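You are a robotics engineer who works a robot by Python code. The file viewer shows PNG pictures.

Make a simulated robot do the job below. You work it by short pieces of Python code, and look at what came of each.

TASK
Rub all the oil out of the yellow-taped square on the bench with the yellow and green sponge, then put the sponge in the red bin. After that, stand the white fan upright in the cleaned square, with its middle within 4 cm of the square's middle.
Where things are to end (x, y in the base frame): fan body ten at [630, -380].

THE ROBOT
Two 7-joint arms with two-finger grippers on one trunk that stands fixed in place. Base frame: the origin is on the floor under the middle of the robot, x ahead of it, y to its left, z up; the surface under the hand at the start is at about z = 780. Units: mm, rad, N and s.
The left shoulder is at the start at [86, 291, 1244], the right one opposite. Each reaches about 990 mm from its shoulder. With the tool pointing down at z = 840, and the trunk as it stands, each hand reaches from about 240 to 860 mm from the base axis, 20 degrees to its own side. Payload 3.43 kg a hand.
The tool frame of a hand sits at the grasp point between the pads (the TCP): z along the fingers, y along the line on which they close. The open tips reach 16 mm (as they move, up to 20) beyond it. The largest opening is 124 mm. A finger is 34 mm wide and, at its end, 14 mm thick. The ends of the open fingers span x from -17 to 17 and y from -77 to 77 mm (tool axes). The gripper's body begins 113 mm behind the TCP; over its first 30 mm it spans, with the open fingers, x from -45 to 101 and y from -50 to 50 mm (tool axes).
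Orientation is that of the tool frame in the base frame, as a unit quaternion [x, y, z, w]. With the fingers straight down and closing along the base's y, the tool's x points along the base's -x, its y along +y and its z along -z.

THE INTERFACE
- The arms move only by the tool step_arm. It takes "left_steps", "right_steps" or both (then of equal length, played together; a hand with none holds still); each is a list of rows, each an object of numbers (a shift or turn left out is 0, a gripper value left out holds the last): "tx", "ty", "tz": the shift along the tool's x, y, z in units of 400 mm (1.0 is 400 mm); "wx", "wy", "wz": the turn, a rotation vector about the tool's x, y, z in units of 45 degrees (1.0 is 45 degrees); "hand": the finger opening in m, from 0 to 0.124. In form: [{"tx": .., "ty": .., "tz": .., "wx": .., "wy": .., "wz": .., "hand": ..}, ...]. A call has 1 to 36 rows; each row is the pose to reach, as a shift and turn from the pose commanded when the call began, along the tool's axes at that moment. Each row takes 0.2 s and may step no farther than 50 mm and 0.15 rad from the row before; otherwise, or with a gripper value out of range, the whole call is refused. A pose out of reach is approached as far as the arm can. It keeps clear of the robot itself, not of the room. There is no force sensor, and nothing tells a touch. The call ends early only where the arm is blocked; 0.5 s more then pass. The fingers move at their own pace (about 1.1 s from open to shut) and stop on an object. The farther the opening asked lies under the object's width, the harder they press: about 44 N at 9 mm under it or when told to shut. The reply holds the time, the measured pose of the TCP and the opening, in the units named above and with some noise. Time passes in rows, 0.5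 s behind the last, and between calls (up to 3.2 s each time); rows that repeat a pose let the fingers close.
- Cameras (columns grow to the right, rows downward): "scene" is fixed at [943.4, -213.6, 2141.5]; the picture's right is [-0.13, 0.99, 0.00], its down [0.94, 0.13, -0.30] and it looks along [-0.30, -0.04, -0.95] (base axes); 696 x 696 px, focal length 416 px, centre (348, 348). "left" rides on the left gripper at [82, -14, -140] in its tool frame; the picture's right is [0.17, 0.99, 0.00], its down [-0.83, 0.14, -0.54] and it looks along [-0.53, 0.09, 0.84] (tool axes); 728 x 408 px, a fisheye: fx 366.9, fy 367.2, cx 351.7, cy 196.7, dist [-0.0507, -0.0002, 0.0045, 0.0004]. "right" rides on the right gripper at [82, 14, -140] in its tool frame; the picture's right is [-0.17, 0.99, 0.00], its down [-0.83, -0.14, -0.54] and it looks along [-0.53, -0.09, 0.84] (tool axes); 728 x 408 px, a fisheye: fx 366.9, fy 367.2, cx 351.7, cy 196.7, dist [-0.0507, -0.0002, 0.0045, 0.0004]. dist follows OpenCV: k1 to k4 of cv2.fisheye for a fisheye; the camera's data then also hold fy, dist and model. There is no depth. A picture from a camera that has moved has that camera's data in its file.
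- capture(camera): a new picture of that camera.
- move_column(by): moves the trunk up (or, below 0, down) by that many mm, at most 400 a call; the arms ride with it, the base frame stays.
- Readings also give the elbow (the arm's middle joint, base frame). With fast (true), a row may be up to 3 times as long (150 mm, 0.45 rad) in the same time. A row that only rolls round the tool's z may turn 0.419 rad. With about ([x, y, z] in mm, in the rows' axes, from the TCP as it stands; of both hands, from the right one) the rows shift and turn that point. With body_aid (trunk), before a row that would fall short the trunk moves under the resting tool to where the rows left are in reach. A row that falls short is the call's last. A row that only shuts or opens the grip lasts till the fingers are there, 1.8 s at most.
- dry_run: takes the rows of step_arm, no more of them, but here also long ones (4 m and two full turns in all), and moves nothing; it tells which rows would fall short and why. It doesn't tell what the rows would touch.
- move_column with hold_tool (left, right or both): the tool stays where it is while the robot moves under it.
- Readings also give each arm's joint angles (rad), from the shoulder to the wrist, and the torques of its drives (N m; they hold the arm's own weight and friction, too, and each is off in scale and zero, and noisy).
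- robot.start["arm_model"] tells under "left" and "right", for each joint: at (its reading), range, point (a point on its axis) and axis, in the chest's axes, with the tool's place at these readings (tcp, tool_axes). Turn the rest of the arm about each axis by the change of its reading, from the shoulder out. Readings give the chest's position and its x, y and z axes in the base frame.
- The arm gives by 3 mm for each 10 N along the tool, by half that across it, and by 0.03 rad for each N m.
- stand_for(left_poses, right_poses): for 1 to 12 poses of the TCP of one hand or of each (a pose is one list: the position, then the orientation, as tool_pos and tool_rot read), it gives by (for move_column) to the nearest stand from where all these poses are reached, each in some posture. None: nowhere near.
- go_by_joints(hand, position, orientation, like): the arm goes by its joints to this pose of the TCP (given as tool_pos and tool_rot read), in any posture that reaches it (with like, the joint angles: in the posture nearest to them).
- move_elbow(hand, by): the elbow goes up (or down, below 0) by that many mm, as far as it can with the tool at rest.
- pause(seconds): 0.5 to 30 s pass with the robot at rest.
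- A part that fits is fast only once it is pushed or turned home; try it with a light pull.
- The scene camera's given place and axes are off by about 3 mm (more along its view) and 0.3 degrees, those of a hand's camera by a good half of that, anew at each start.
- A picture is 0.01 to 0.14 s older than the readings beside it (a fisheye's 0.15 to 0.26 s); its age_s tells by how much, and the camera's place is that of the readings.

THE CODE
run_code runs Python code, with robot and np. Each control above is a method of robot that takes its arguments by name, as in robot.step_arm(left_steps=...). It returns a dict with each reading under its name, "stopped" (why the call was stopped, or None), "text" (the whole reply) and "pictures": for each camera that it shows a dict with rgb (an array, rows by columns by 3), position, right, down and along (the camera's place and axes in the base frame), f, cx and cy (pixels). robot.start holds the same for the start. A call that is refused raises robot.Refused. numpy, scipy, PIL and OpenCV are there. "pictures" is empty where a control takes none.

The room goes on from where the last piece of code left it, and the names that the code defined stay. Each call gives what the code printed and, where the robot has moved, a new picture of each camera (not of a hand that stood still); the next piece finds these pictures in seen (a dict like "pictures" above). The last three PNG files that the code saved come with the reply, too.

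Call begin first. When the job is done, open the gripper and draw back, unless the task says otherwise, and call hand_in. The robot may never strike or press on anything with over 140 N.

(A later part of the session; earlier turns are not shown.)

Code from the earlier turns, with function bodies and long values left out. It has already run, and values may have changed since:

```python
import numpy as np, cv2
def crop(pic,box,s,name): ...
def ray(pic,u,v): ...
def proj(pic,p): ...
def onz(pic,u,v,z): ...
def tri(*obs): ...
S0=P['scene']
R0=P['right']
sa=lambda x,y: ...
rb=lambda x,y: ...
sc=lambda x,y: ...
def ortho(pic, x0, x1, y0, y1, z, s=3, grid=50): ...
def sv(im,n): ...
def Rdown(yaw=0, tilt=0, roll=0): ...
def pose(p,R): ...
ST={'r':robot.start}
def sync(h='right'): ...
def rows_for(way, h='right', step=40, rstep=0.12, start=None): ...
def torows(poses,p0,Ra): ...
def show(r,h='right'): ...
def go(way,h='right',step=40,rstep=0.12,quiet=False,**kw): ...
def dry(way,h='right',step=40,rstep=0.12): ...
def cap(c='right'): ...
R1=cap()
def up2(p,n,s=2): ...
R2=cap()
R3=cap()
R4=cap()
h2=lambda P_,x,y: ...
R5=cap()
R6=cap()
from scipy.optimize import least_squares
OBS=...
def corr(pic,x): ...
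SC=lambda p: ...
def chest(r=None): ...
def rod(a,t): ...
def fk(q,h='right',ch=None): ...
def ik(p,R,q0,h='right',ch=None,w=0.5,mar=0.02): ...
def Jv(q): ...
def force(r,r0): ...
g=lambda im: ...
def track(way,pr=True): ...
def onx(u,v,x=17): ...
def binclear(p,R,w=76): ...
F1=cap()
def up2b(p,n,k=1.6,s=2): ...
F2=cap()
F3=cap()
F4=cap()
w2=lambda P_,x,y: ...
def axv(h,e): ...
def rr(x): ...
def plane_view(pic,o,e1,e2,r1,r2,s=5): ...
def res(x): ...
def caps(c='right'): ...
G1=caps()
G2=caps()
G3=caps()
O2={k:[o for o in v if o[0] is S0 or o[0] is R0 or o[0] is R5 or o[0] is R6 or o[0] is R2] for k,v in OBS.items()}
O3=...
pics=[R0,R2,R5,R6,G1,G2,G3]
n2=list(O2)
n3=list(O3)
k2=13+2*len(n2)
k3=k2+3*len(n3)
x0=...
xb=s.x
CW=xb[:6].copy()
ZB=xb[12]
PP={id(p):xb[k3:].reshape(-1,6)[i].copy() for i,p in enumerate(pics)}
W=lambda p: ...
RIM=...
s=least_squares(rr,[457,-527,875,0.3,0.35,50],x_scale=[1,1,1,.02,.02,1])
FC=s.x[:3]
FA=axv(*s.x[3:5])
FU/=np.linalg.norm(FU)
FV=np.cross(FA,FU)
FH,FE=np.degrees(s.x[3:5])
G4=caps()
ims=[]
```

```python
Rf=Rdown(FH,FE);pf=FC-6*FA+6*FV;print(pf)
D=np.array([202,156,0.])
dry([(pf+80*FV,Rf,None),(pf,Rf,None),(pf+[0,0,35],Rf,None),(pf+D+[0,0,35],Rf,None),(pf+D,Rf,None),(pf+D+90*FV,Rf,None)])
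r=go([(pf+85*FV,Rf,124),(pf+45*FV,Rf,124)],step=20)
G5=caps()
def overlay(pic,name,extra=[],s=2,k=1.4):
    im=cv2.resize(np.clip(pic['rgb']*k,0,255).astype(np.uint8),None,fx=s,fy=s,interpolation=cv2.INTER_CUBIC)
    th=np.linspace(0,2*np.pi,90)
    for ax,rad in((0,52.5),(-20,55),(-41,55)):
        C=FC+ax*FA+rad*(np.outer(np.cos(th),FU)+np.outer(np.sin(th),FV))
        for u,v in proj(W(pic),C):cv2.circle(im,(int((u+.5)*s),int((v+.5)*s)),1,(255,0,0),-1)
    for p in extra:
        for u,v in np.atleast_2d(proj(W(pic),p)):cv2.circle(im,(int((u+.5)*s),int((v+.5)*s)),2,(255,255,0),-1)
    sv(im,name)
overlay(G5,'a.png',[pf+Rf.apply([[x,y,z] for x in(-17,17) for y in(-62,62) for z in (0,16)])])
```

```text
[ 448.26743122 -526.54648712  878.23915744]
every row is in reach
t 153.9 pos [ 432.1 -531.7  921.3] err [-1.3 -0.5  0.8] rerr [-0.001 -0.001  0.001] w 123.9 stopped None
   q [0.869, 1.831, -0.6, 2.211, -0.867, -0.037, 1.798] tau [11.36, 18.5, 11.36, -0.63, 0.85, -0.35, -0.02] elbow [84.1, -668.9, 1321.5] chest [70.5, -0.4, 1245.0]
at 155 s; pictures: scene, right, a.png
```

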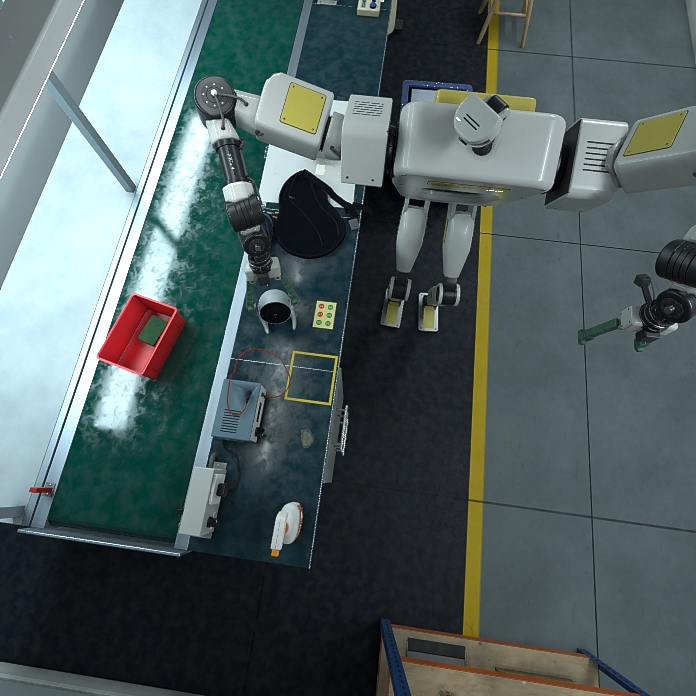

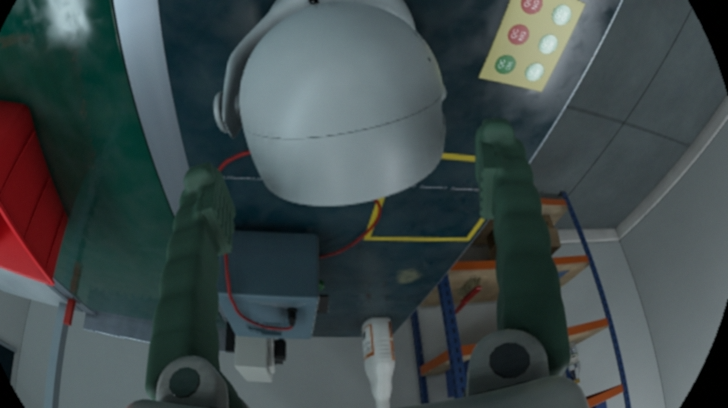

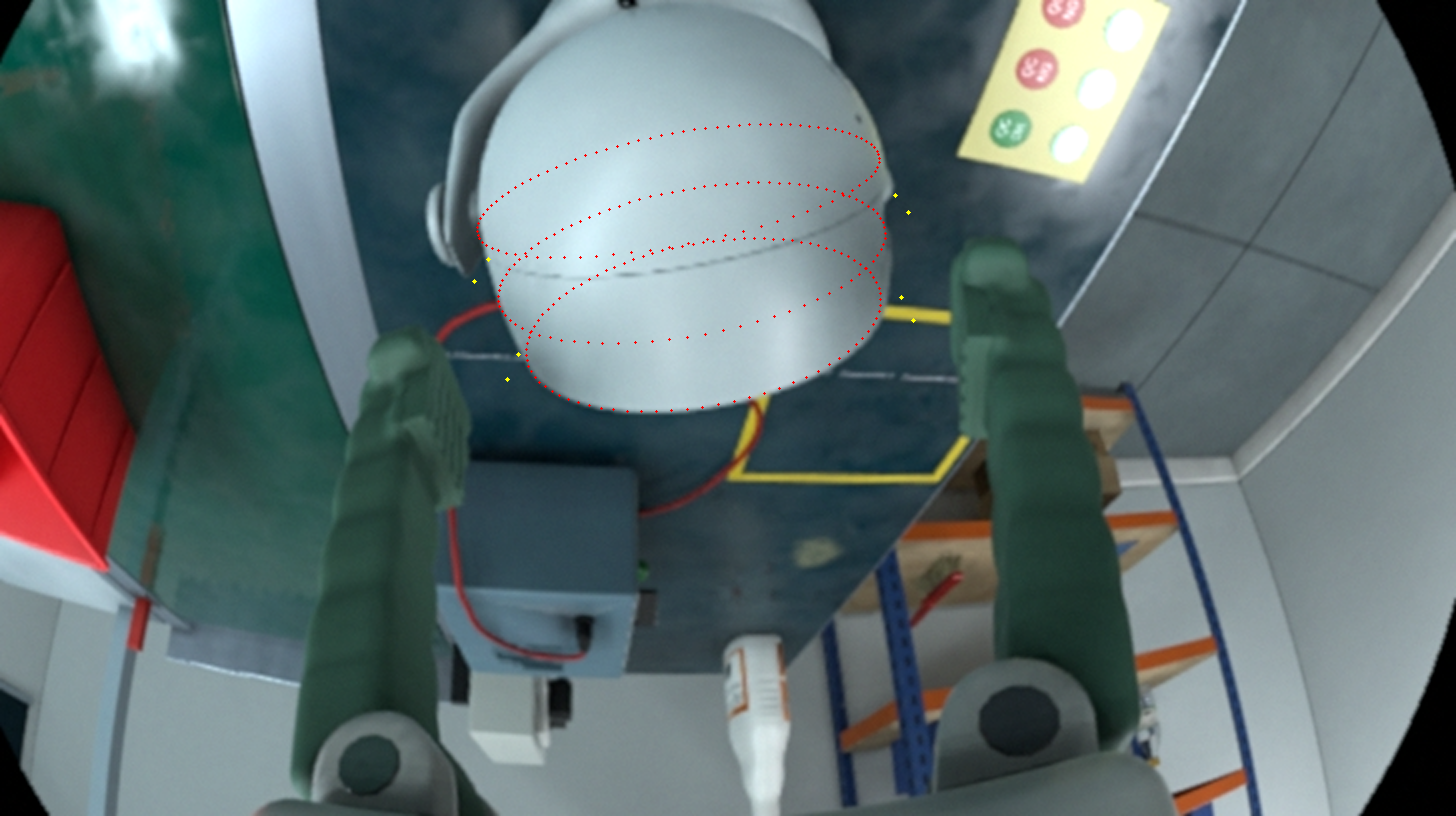

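```python
pf=pf-1.0*FU
r=go([(pf+20*FV,Rf,124),(pf,Rf,124)],step=8)
G6=caps();overlay(G6,'a.png');crop(cap('scene'),(230,250,330,350),8,'b.png')
```

```text
t 156.5 pos [ 448.1 -528.3  879.2] err [-0.5 -0.8  1. ] rerr [0.001 0.001 0.001] w 123.9 stopped None
   q [0.815, 1.698, -0.574, 2.143, -0.901, -0.126, 1.745] tau [12.73, 18.13, 11.74, 0.42, 0.87, -0.21, -0.02] elbow [106.8, -677.3, 1276.0] chest [70.9, -0.4, 1244.9]
at 157 s; pictures: scene, right, a.png, b.png
```

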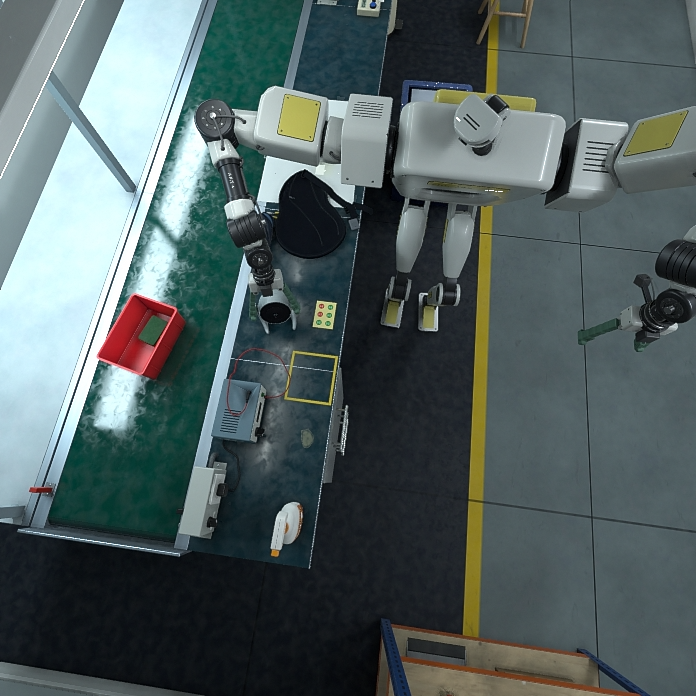

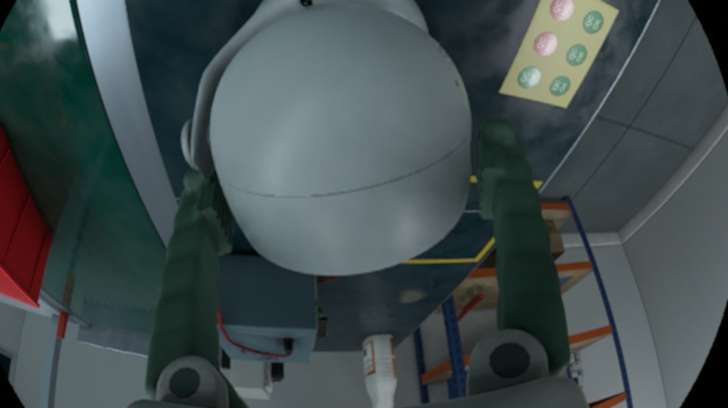

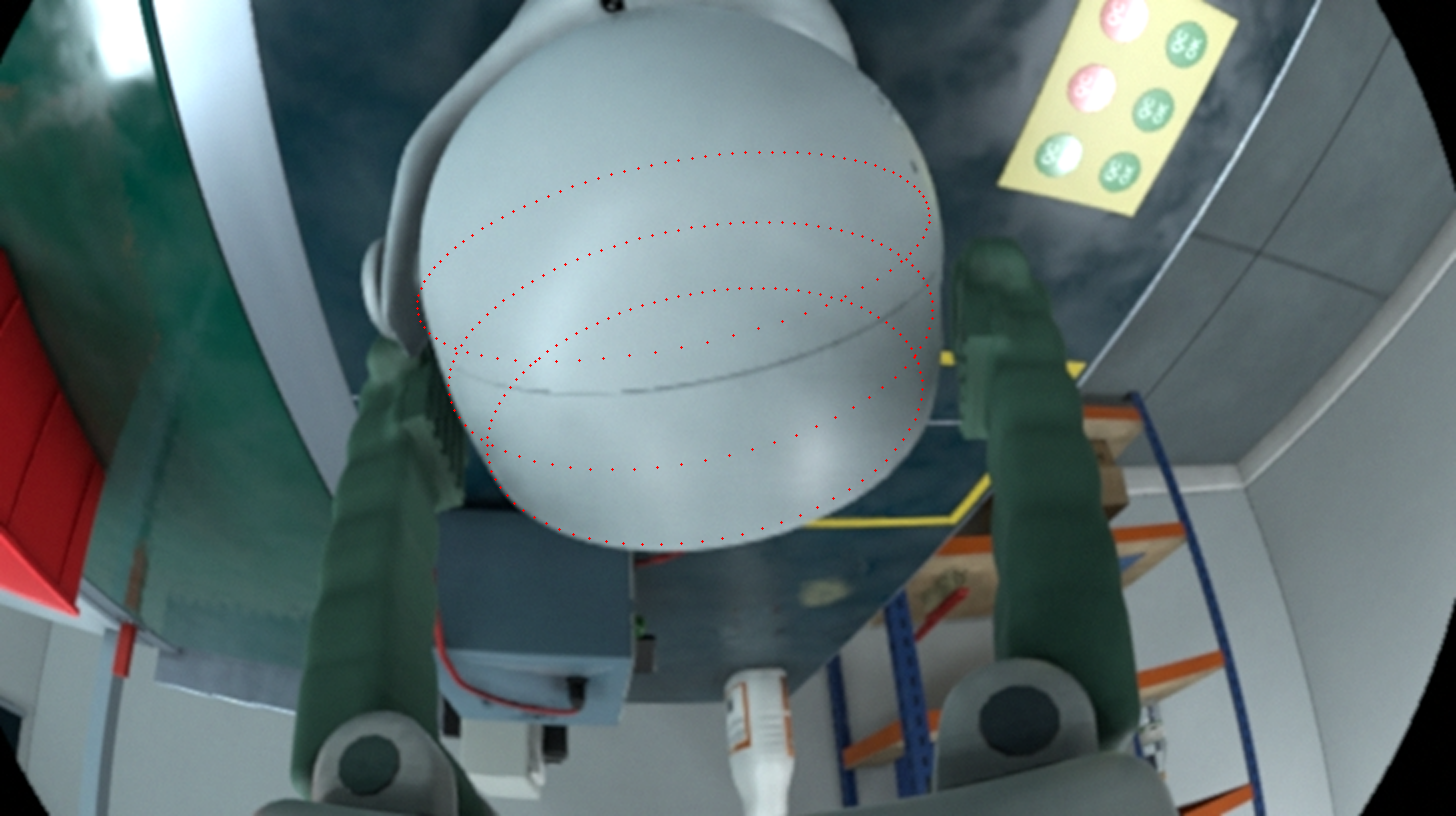

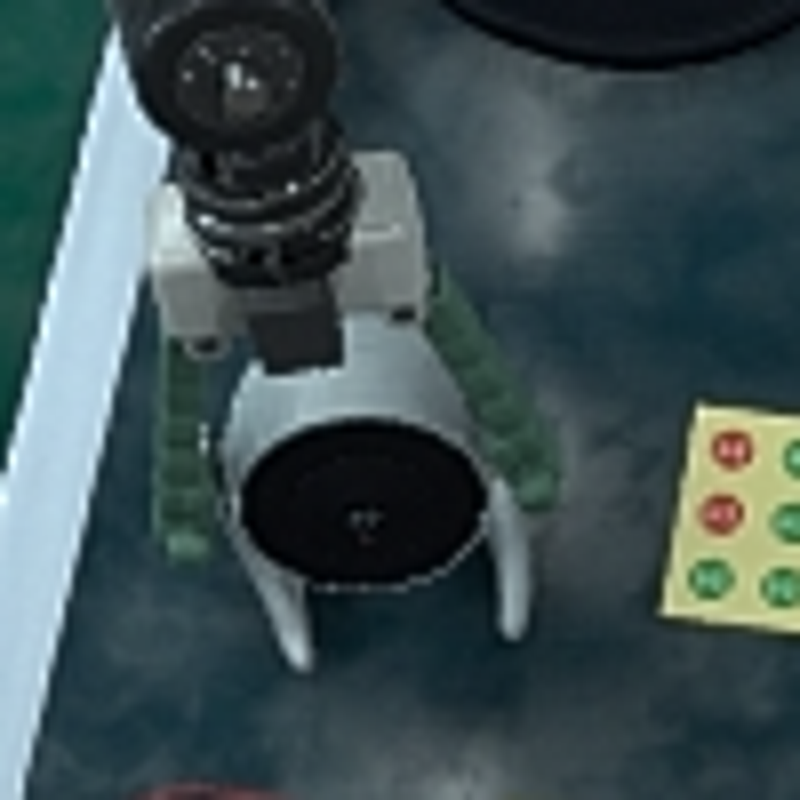

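```python
r=go([(pf,Rf,115,2),(pf,Rf,108,2),(pf,Rf,103,2)])
r=go([(pf,Rf,95,1),(pf,Rf,95,3)]);rA=r
G7=caps();overlay(G7,'a.png');crop(cap('scene'),(230,250,330,350),8,'b.png')
```

```text
t 159.4 pos [ 446.7 -527.3  878.8] err [-1.9  0.2  0.6] rerr [ 0.001  0.001 -0.001] w 111.0 stopped None
   q [0.815, 1.695, -0.572, 2.145, -0.904, -0.129, 1.749] tau [12.48, 18.68, 12.02, -0.34, 0.71, -0.21, -0.07] elbow [104.1, -674.2, 1274.0] chest [70.8, -0.2, 1244.9]
t 160.4 pos [ 446.7 -527.3  878.8] err [-1.9  0.2  0.6] rerr [ 0.001  0.001 -0.001] w 111.0 stopped None
   q [0.815, 1.695, -0.571, 2.145, -0.906, -0.127, 1.749] tau [12.84, 18.63, 11.66, -0.06, 0.93, -0.3, -0.05] elbow [104.1, -674.2, 1274.0] chest [70.9, -0.3, 1244.9]
at 161 s; pictures: scene, right, a.png, b.png
```

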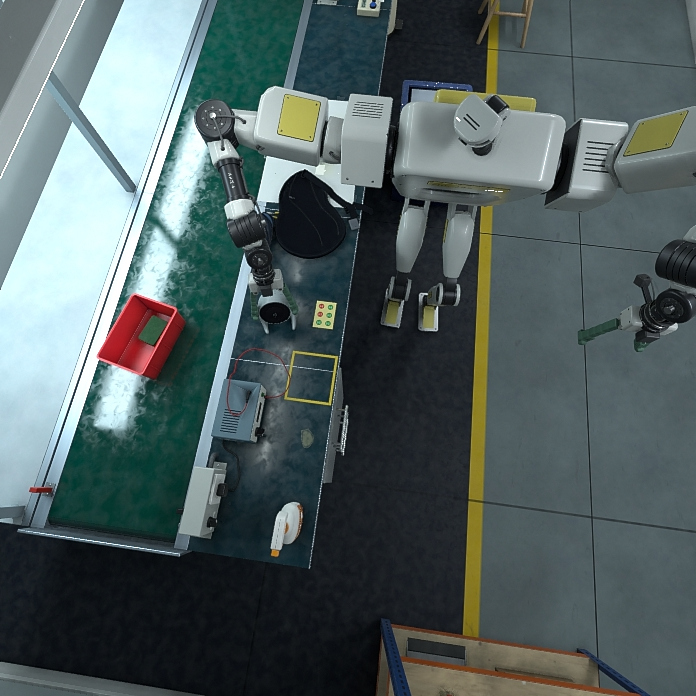

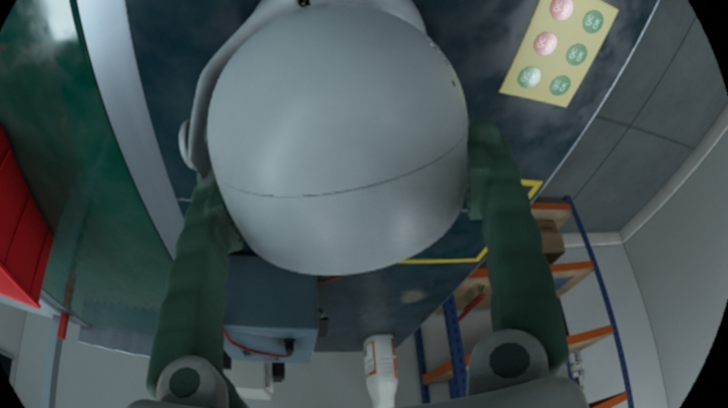

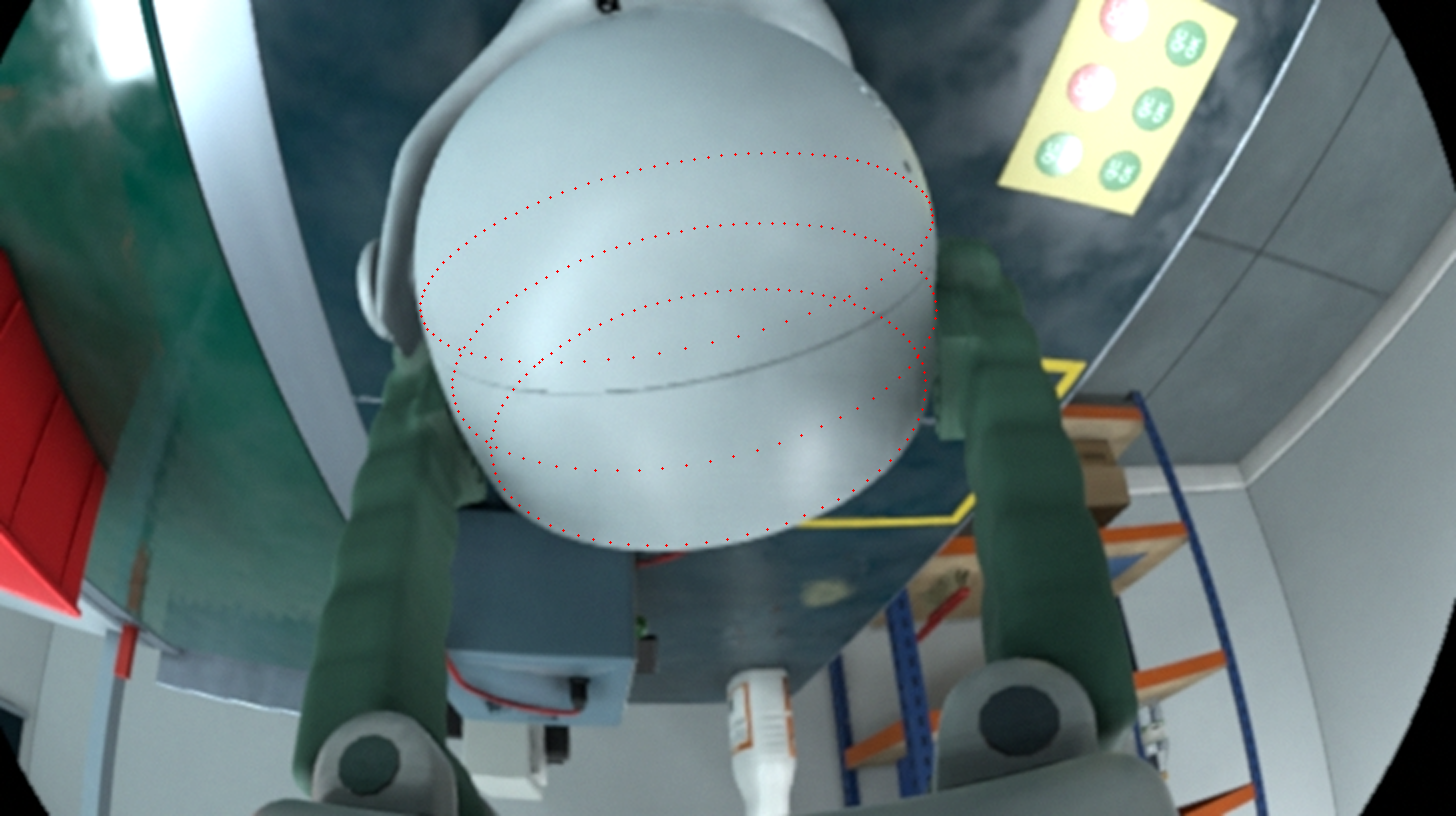

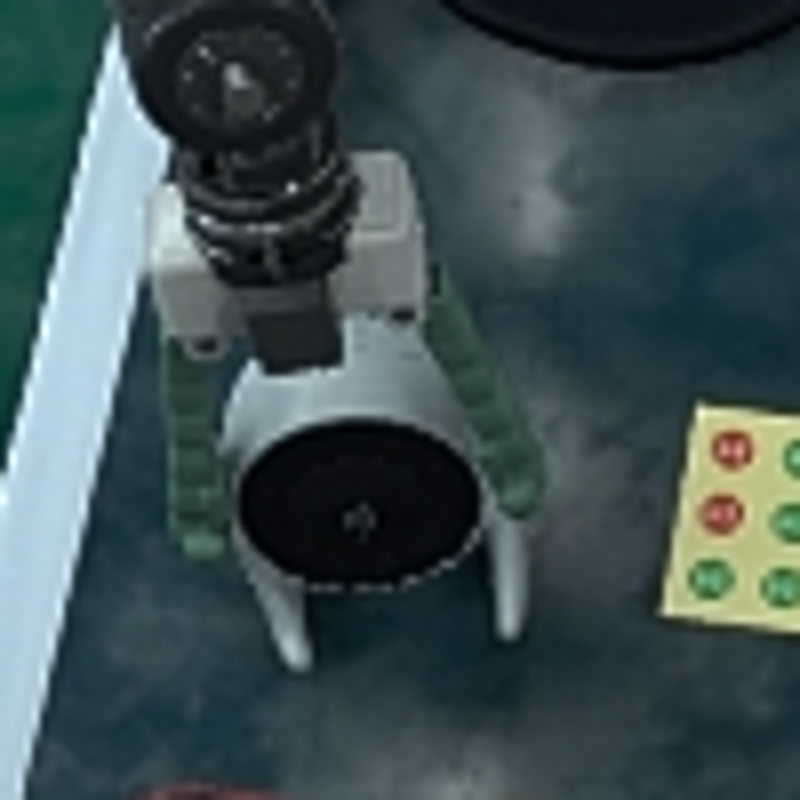

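```python
r=go([(pf+[0,0,12],Rf,None,4)]);print(force(r,rA).round(1))
G8=caps()
def cmp(a,b,name):
    A=cv2.cvtColor(a['rgb'],cv2.COLOR_RGB2GRAY);B=cv2.cvtColor(b['rgb'],cv2.COLOR_RGB2GRAY)
    sv(cv2.resize(np.clip(np.dstack([A,B,B])*1.5,0,255).astype(np.uint8),None,fx=2,fy=2,interpolation=cv2.INTER_CUBIC),name)
cmp(G7,G8,'a.png');crop(cap('scene'),(230,250,330,350),8,'b.png');print(ST['r']['right_width'])
```

```text
t 162.3 pos [ 447.4 -526.4  890.5] err [-1.2  1.1  0.3] rerr [ 0.001  0.001 -0.003] w 111.0 stopped None
   q [0.826, 1.71, -0.557, 2.155, -0.92, -0.11, 1.766] tau [13.88, 18.98, 12.76, -0.33, 1.29, -0.23, -0.09] elbow [103.1, -673.3, 1278.0] chest [71.0, -0.4, 1244.9]
[-0.4 -0.1 -2.3]
111.0
at 163 s; pictures: scene, right, a.png, b.png
```

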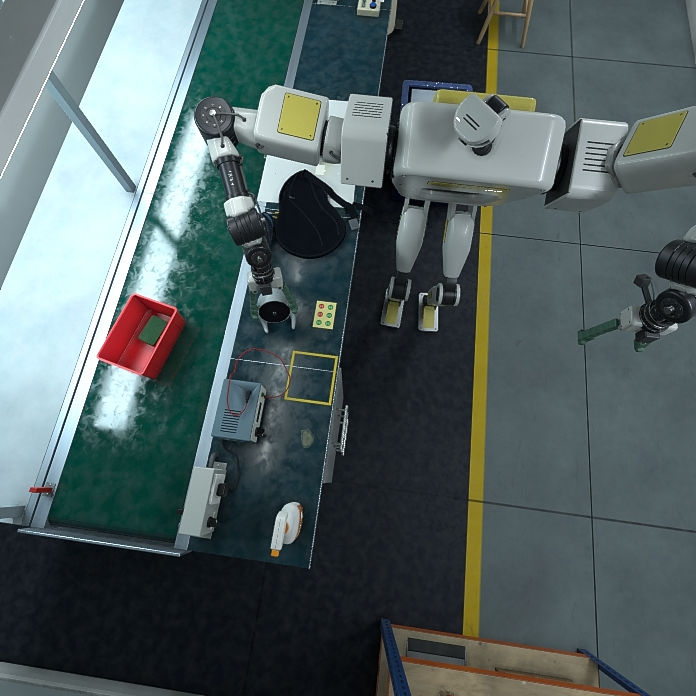

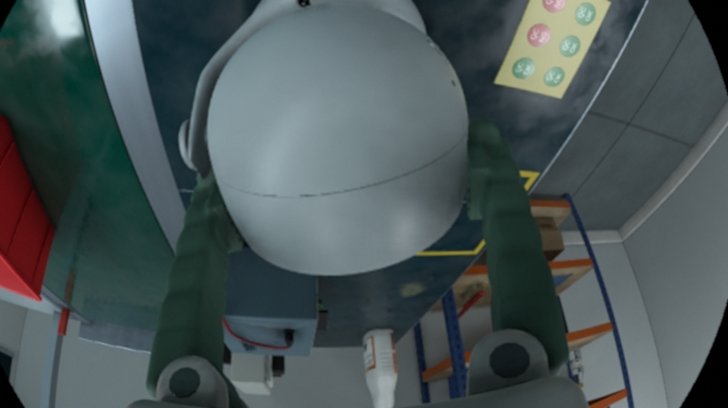

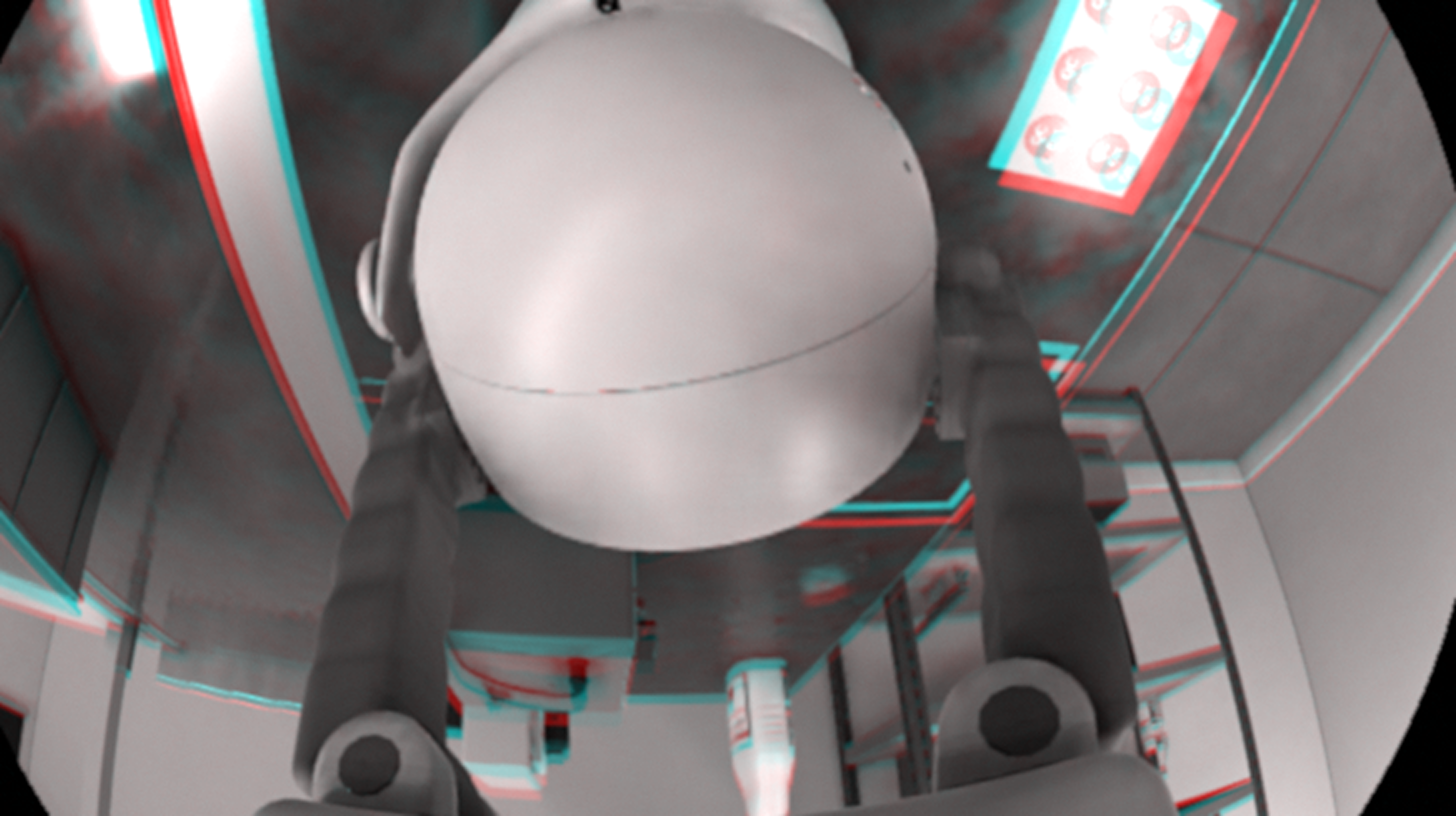

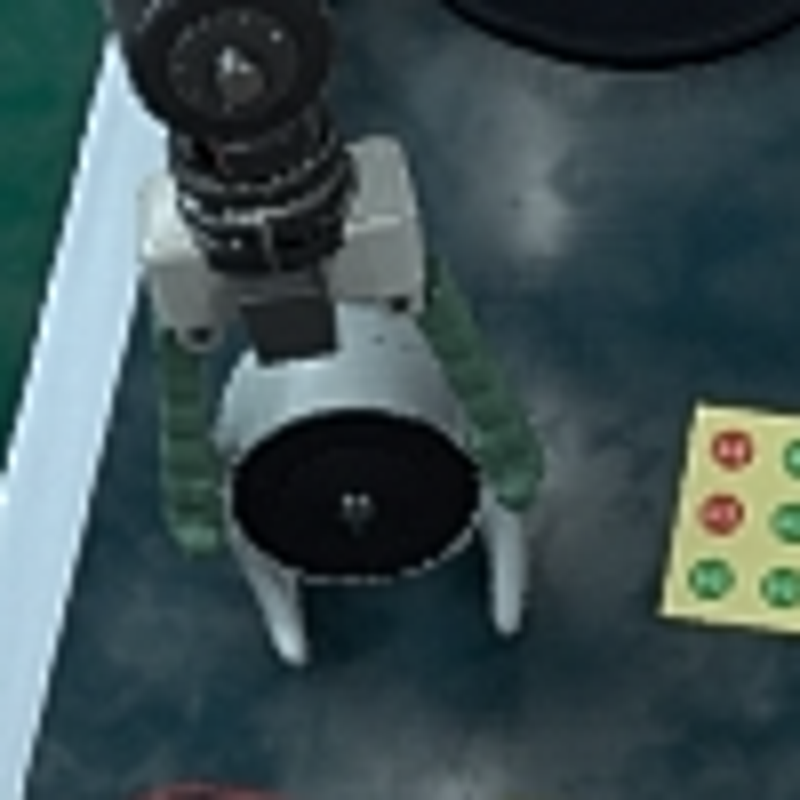

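```python
D=np.array([202,156,0.])
r=go([(pf+[0,0,35],Rf,None),(pf+D+[0,0,35],Rf,None),(pf+D+[0,0,12],Rf,None)],step=12)
G9=caps();rB=ST['r'];cmp(G7,G9,'a.png');S3=cap('scene');crop(S3,(260,320,360,420),8,'b.png');print(ST['r']['right_width'])
```

```text
t 168.5 pos [ 650.5 -372.   889.6] err [-0.1 -0.5 -0.6] rerr [ 0.001  0.001 -0.003] w 110.8 stopped None
   q [1.895, 0.946, -1.367, 1.707, -1.281, -0.269, 1.955] tau [33.97, 2.49, 14.75, 0.6, 1.09, -0.23, -0.1] elbow [333.8, -584.3, 1188.1] chest [70.6, 0.1, 1247.1]
110.8
at 169 s; pictures: scene, right, a.png, b.png
```

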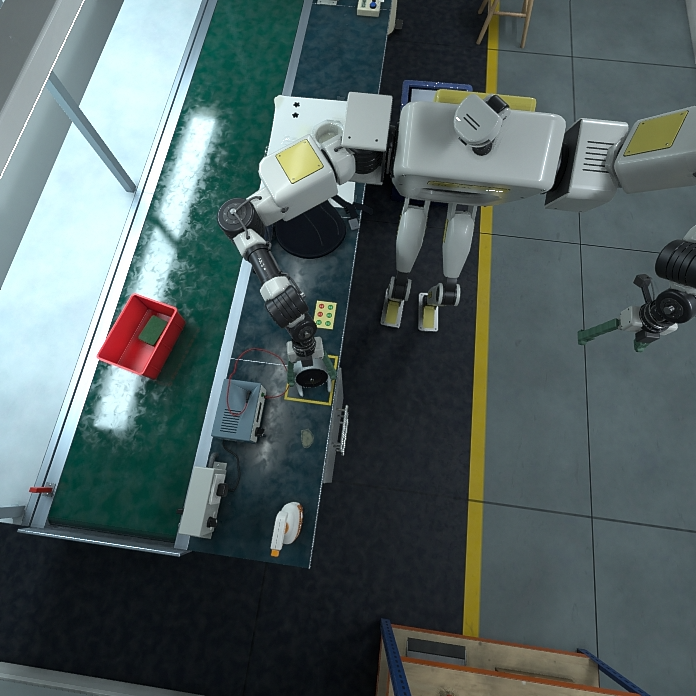

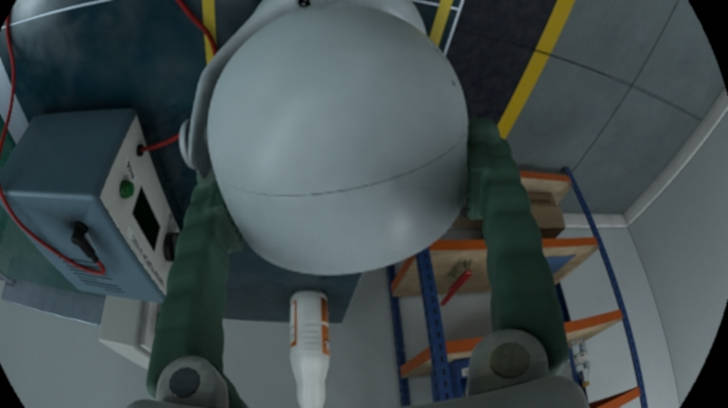

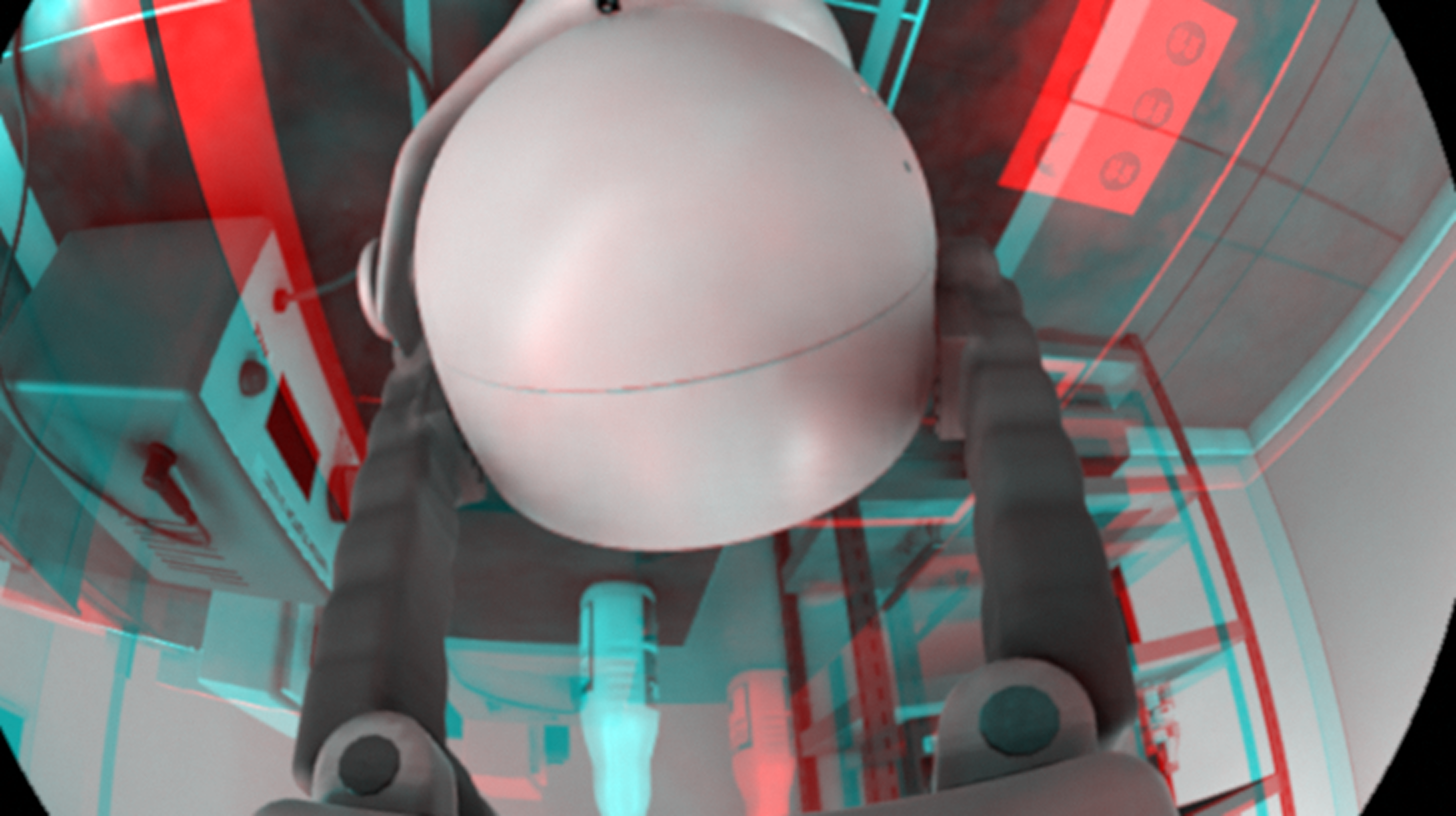

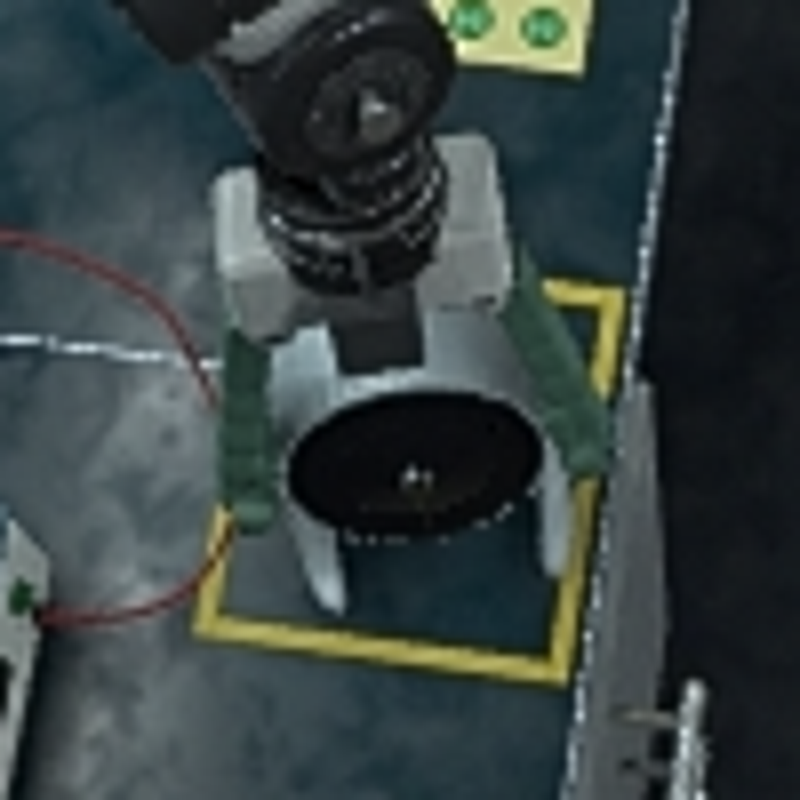

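```python
D=np.array([202,154,0.])
for dz in (6,2,0,-1):
    r=go([(pf+D+[0,0,dz],Rf,None,3)]);print('   F',force(r,rB).round(1))
G10=caps();cmp(G7,G10,'a.png')
```

```text
t 170.3 pos [ 651.  -373.2  884.8] err [0.4 0.3 0.6] rerr [ 0.003  0.002 -0.   ] w 110.8 stopped None
   q [1.885, 0.948, -1.367, 1.703, -1.271, -0.272, 1.946] tau [34.2, 2.57, 14.46, 0.1, 1.23, -0.35, -0.13] elbow [329.4, -585.6, 1183.3] chest [70.6, 0.1, 1247.1]
   F [-0.7 -0.1  1. ]
t 171.2 pos [ 652.8 -373.   880.7] err [2.2 0.5 0.5] rerr [ 0.001  0.001 -0.001] w 110.8 stopped None
   q [1.878, 0.944, -1.368, 1.696, -1.264, -0.278, 1.941] tau [34.16, 3.03, 14.54, 0.98, 1.32, -0.42, -0.05] elbow [335.3, -584.6, 1183.2] chest [70.6, 0.2, 1247.1]
   F [-0.1 -0.4  0.2]
t 172.0 pos [ 649.9 -371.8  879.8] err [-0.7  1.7  1.6] rerr [ 0.001 -0.001  0.001] w 110.8 stopped None
   q [1.876, 0.946, -1.368, 1.7, -1.262, -0.278, 1.941] tau [31.16, 3.42, 13.37, 0.78, 0.66, -0.2, -0.05] elbow [334.6, -583.9, 1183.8] chest [70.7, 0.3, 1247.1]
   F [ 0.8 -0.   4. ]
t 172.8 pos [ 650.3 -371.8  879.5] err [-0.3  1.7  2.3] rerr [ 0.001  0.004 -0.001] w 110.8 stopped None
   q [1.876, 0.942, -1.368, 1.693, -1.265, -0.274, 1.937] tau [29.13, 4.43, 12.02, 0.21, 0.25, -0.28, -0.11] elbow [334.0, -584.6, 1183.4] chest [70.4, 0.5, 1247.1]
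   F [0.6 1.  7.4]
at 174 s; pictures: scene, right, a.png
```

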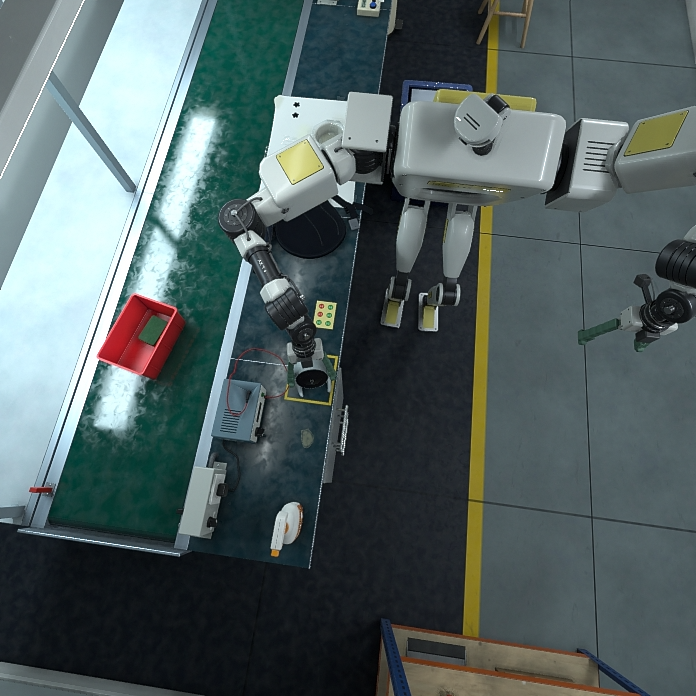

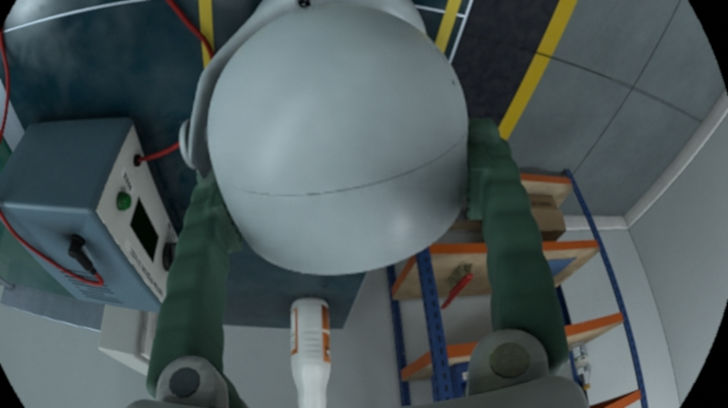

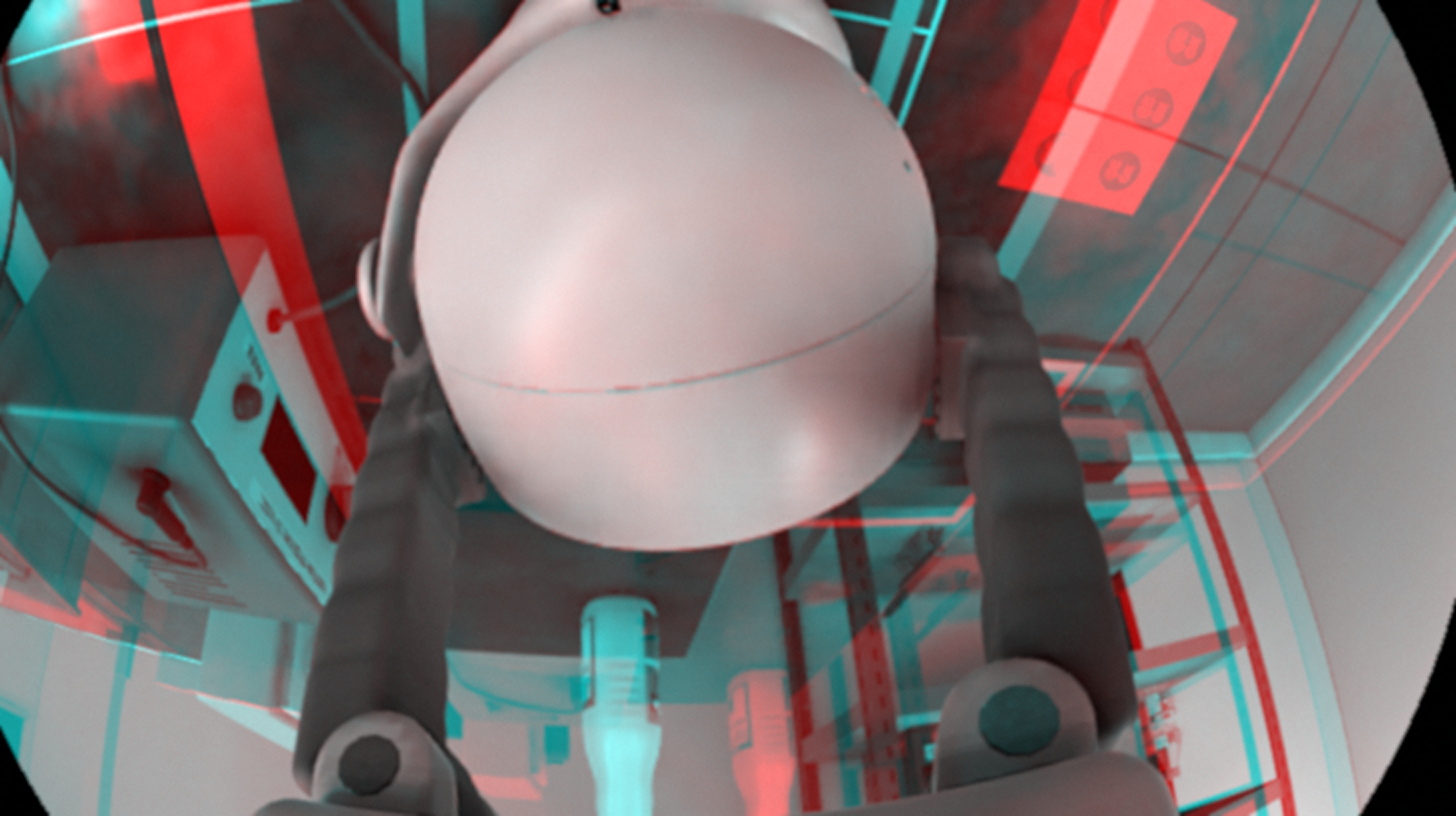

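```python
pe=pf+D
r=go([(pe,Rf,None,1),(pe,Rf,108,2),(pe,Rf,116,2),(pe,Rf,124,2),(pe,Rf,124,2)])
way=[(pe+40*FV,Rf,124),(pe+110*FV,Rf,124)]
d=dry(way)
if 'every row' in d['text']:
    r=go(way,step=10)
    G11=caps();up2b(G11,'a.png');crop(cap('scene'),(260,320,360,420),8,'b.png')
```

```text
t 175.6 pos [ 650.6 -372.8  878.1] err [ 0.   0.7 -0.1] rerr [ 0.003  0.004 -0.003] w 123.6 stopped None
   q [1.874, 0.942, -1.368, 1.693, -1.264, -0.276, 1.939] tau [31.63, 3.33, 13.22, 0.69, 0.89, -0.26, -0.08] elbow [333.1, -585.4, 1180.2] chest [70.4, 0.3, 1247.1]
every row is in reach
t 178.8 pos [ 613.9 -385.5  981.7] err [-0.4 -0.7  0.2] rerr [ 0.001  0.002 -0.003] w 123.6 stopped None
   q [2.295, 1.04, -1.669, 1.885, -1.299, -0.073, 2.114] tau [28.34, -2.78, 13.34, -0.95, 0.88, -0.41, -0.12] elbow [306.6, -604.5, 1277.1] chest [69.4, -0.4, 1251.0]
at 180 s; pictures: scene, right, a.png, b.png
```

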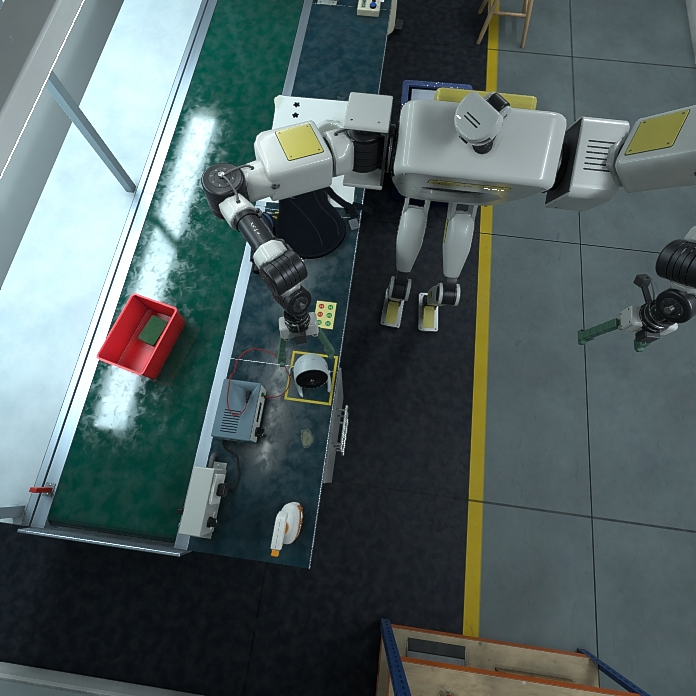

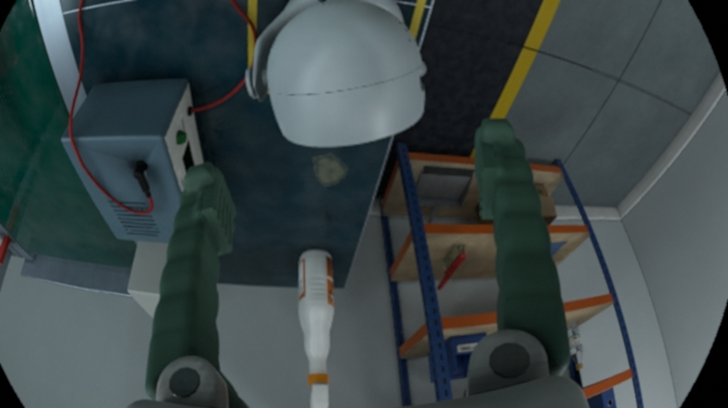

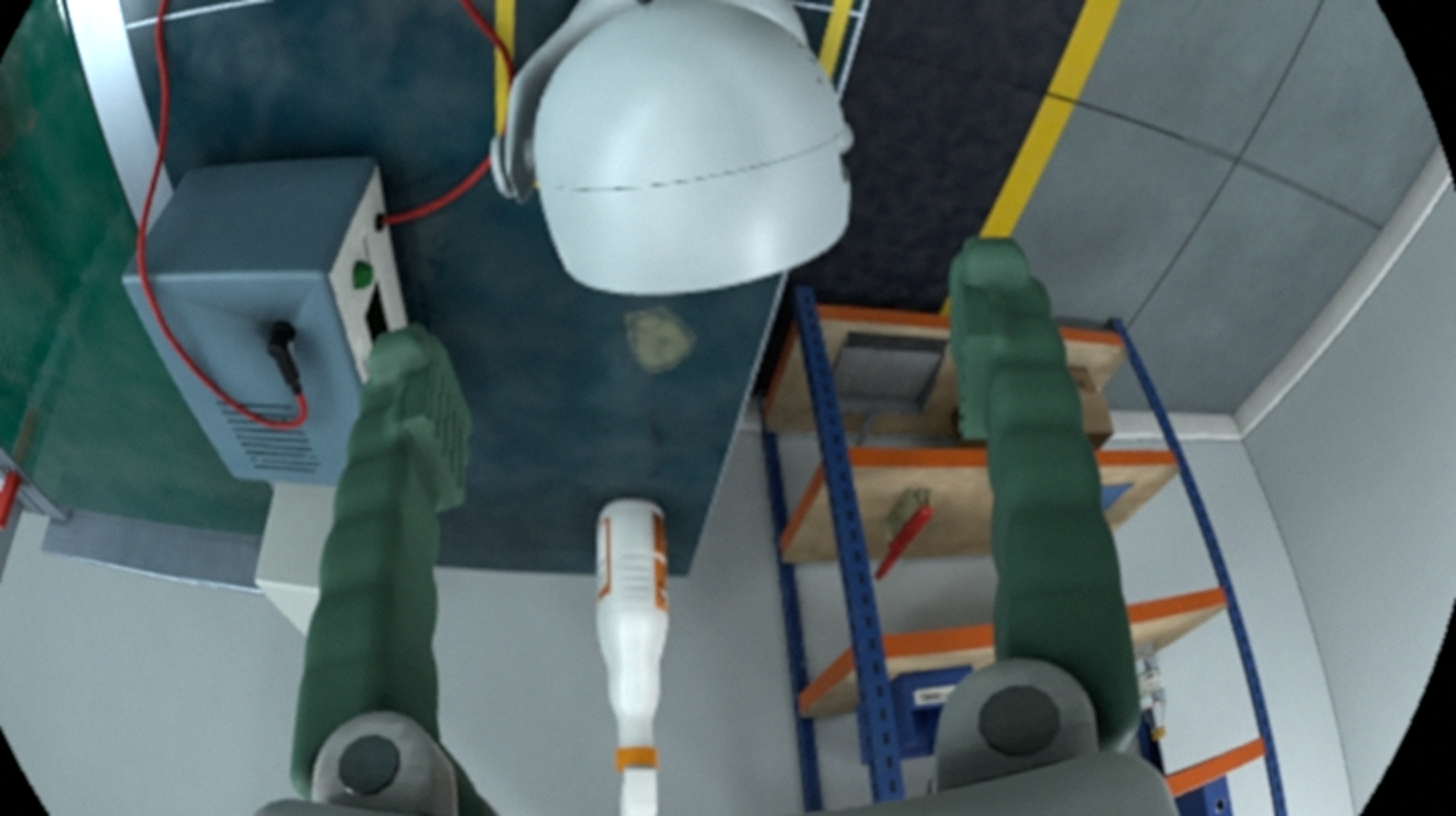

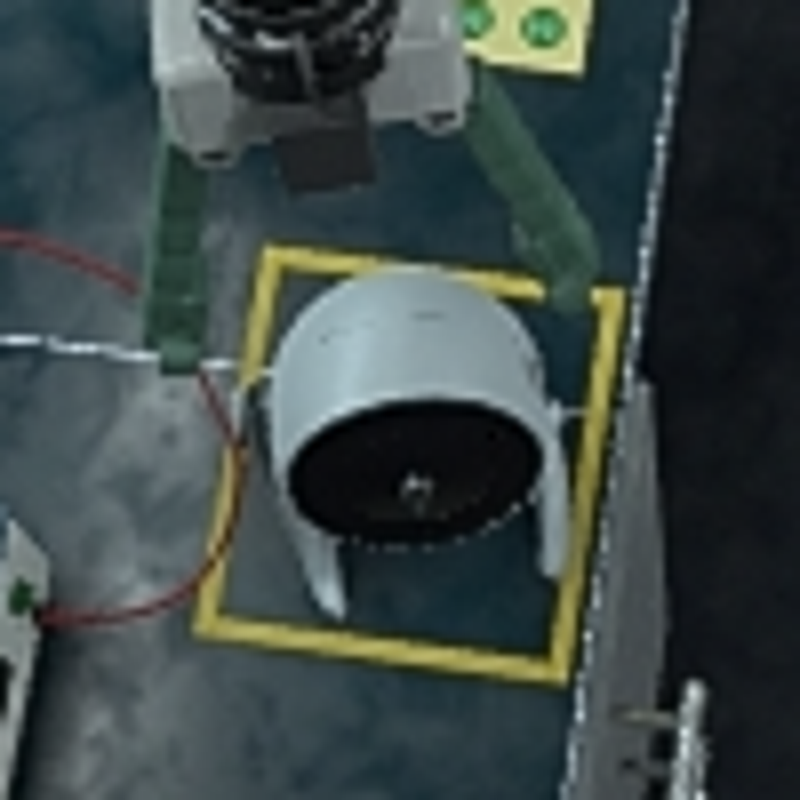

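```python
way=[([540,-410,1040],Rdown(15,10),124)]
d=dry(way)
if 'every row' in d['text']: r=go(way,step=25)
G12=caps()
way=[([470,-440,1070],Rdown(15,10),124)]
d=dry(way)
if 'every row' in d['text']: r=go(way,step=25)
robot.pause(seconds=3);S4=cap('scene')
sv(np.hstack([g(ortho(W(G12),520,750,-500,-280,ZB,3,25)),ortho(SC(S4),520,750,-500,-280,ZB,3,25)]),'a.png')
A=cv2.cvtColor(S0['rgb'],cv2.COLOR_RGB2GRAY);B=cv2.cvtColor(S4['rgb'],cv2.COLOR_RGB2GRAY)
crop(np.dstack([A,B,B]),(60,80,400,580),2.6,'b.png')
FC0=FC.copy();FC=FC0+D-1*FU;overlay(G12,'c.png');print('rim centre',FC.round(),'middle',(np.array([428,-536,0])+D-FU).round()[:2])
```

```text
every row is in reach
t 180.9 pos [ 540.3 -409.5 1038.8] err [ 0.3  0.5 -1.2] rerr [ 0.006 -0.    -0.002] w 123.6 stopped None
   q [2.669, 1.054, -1.929, 1.995, -1.436, 0.192, 2.236] tau [25.36, -7.54, 12.08, -1.79, 0.3, -0.04, -0.08] elbow [276.4, -609.6, 1344.9] chest [70.7, -1.3, 1249.9]
right hand would fall short: row 3 (row 3: joint 1, 5 at its end (1 is at the shoulder); short by 15.0 mm and 0.0 rad; another posture of the arm reaches the last pose; with body_aid the robot looks for a place from which the rows are in reach)
rim centre [ 658. -371.  875.] middle [ 630. -383.]
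at 185 s; pictures: scene, right, a.png, b.png, c.png
```

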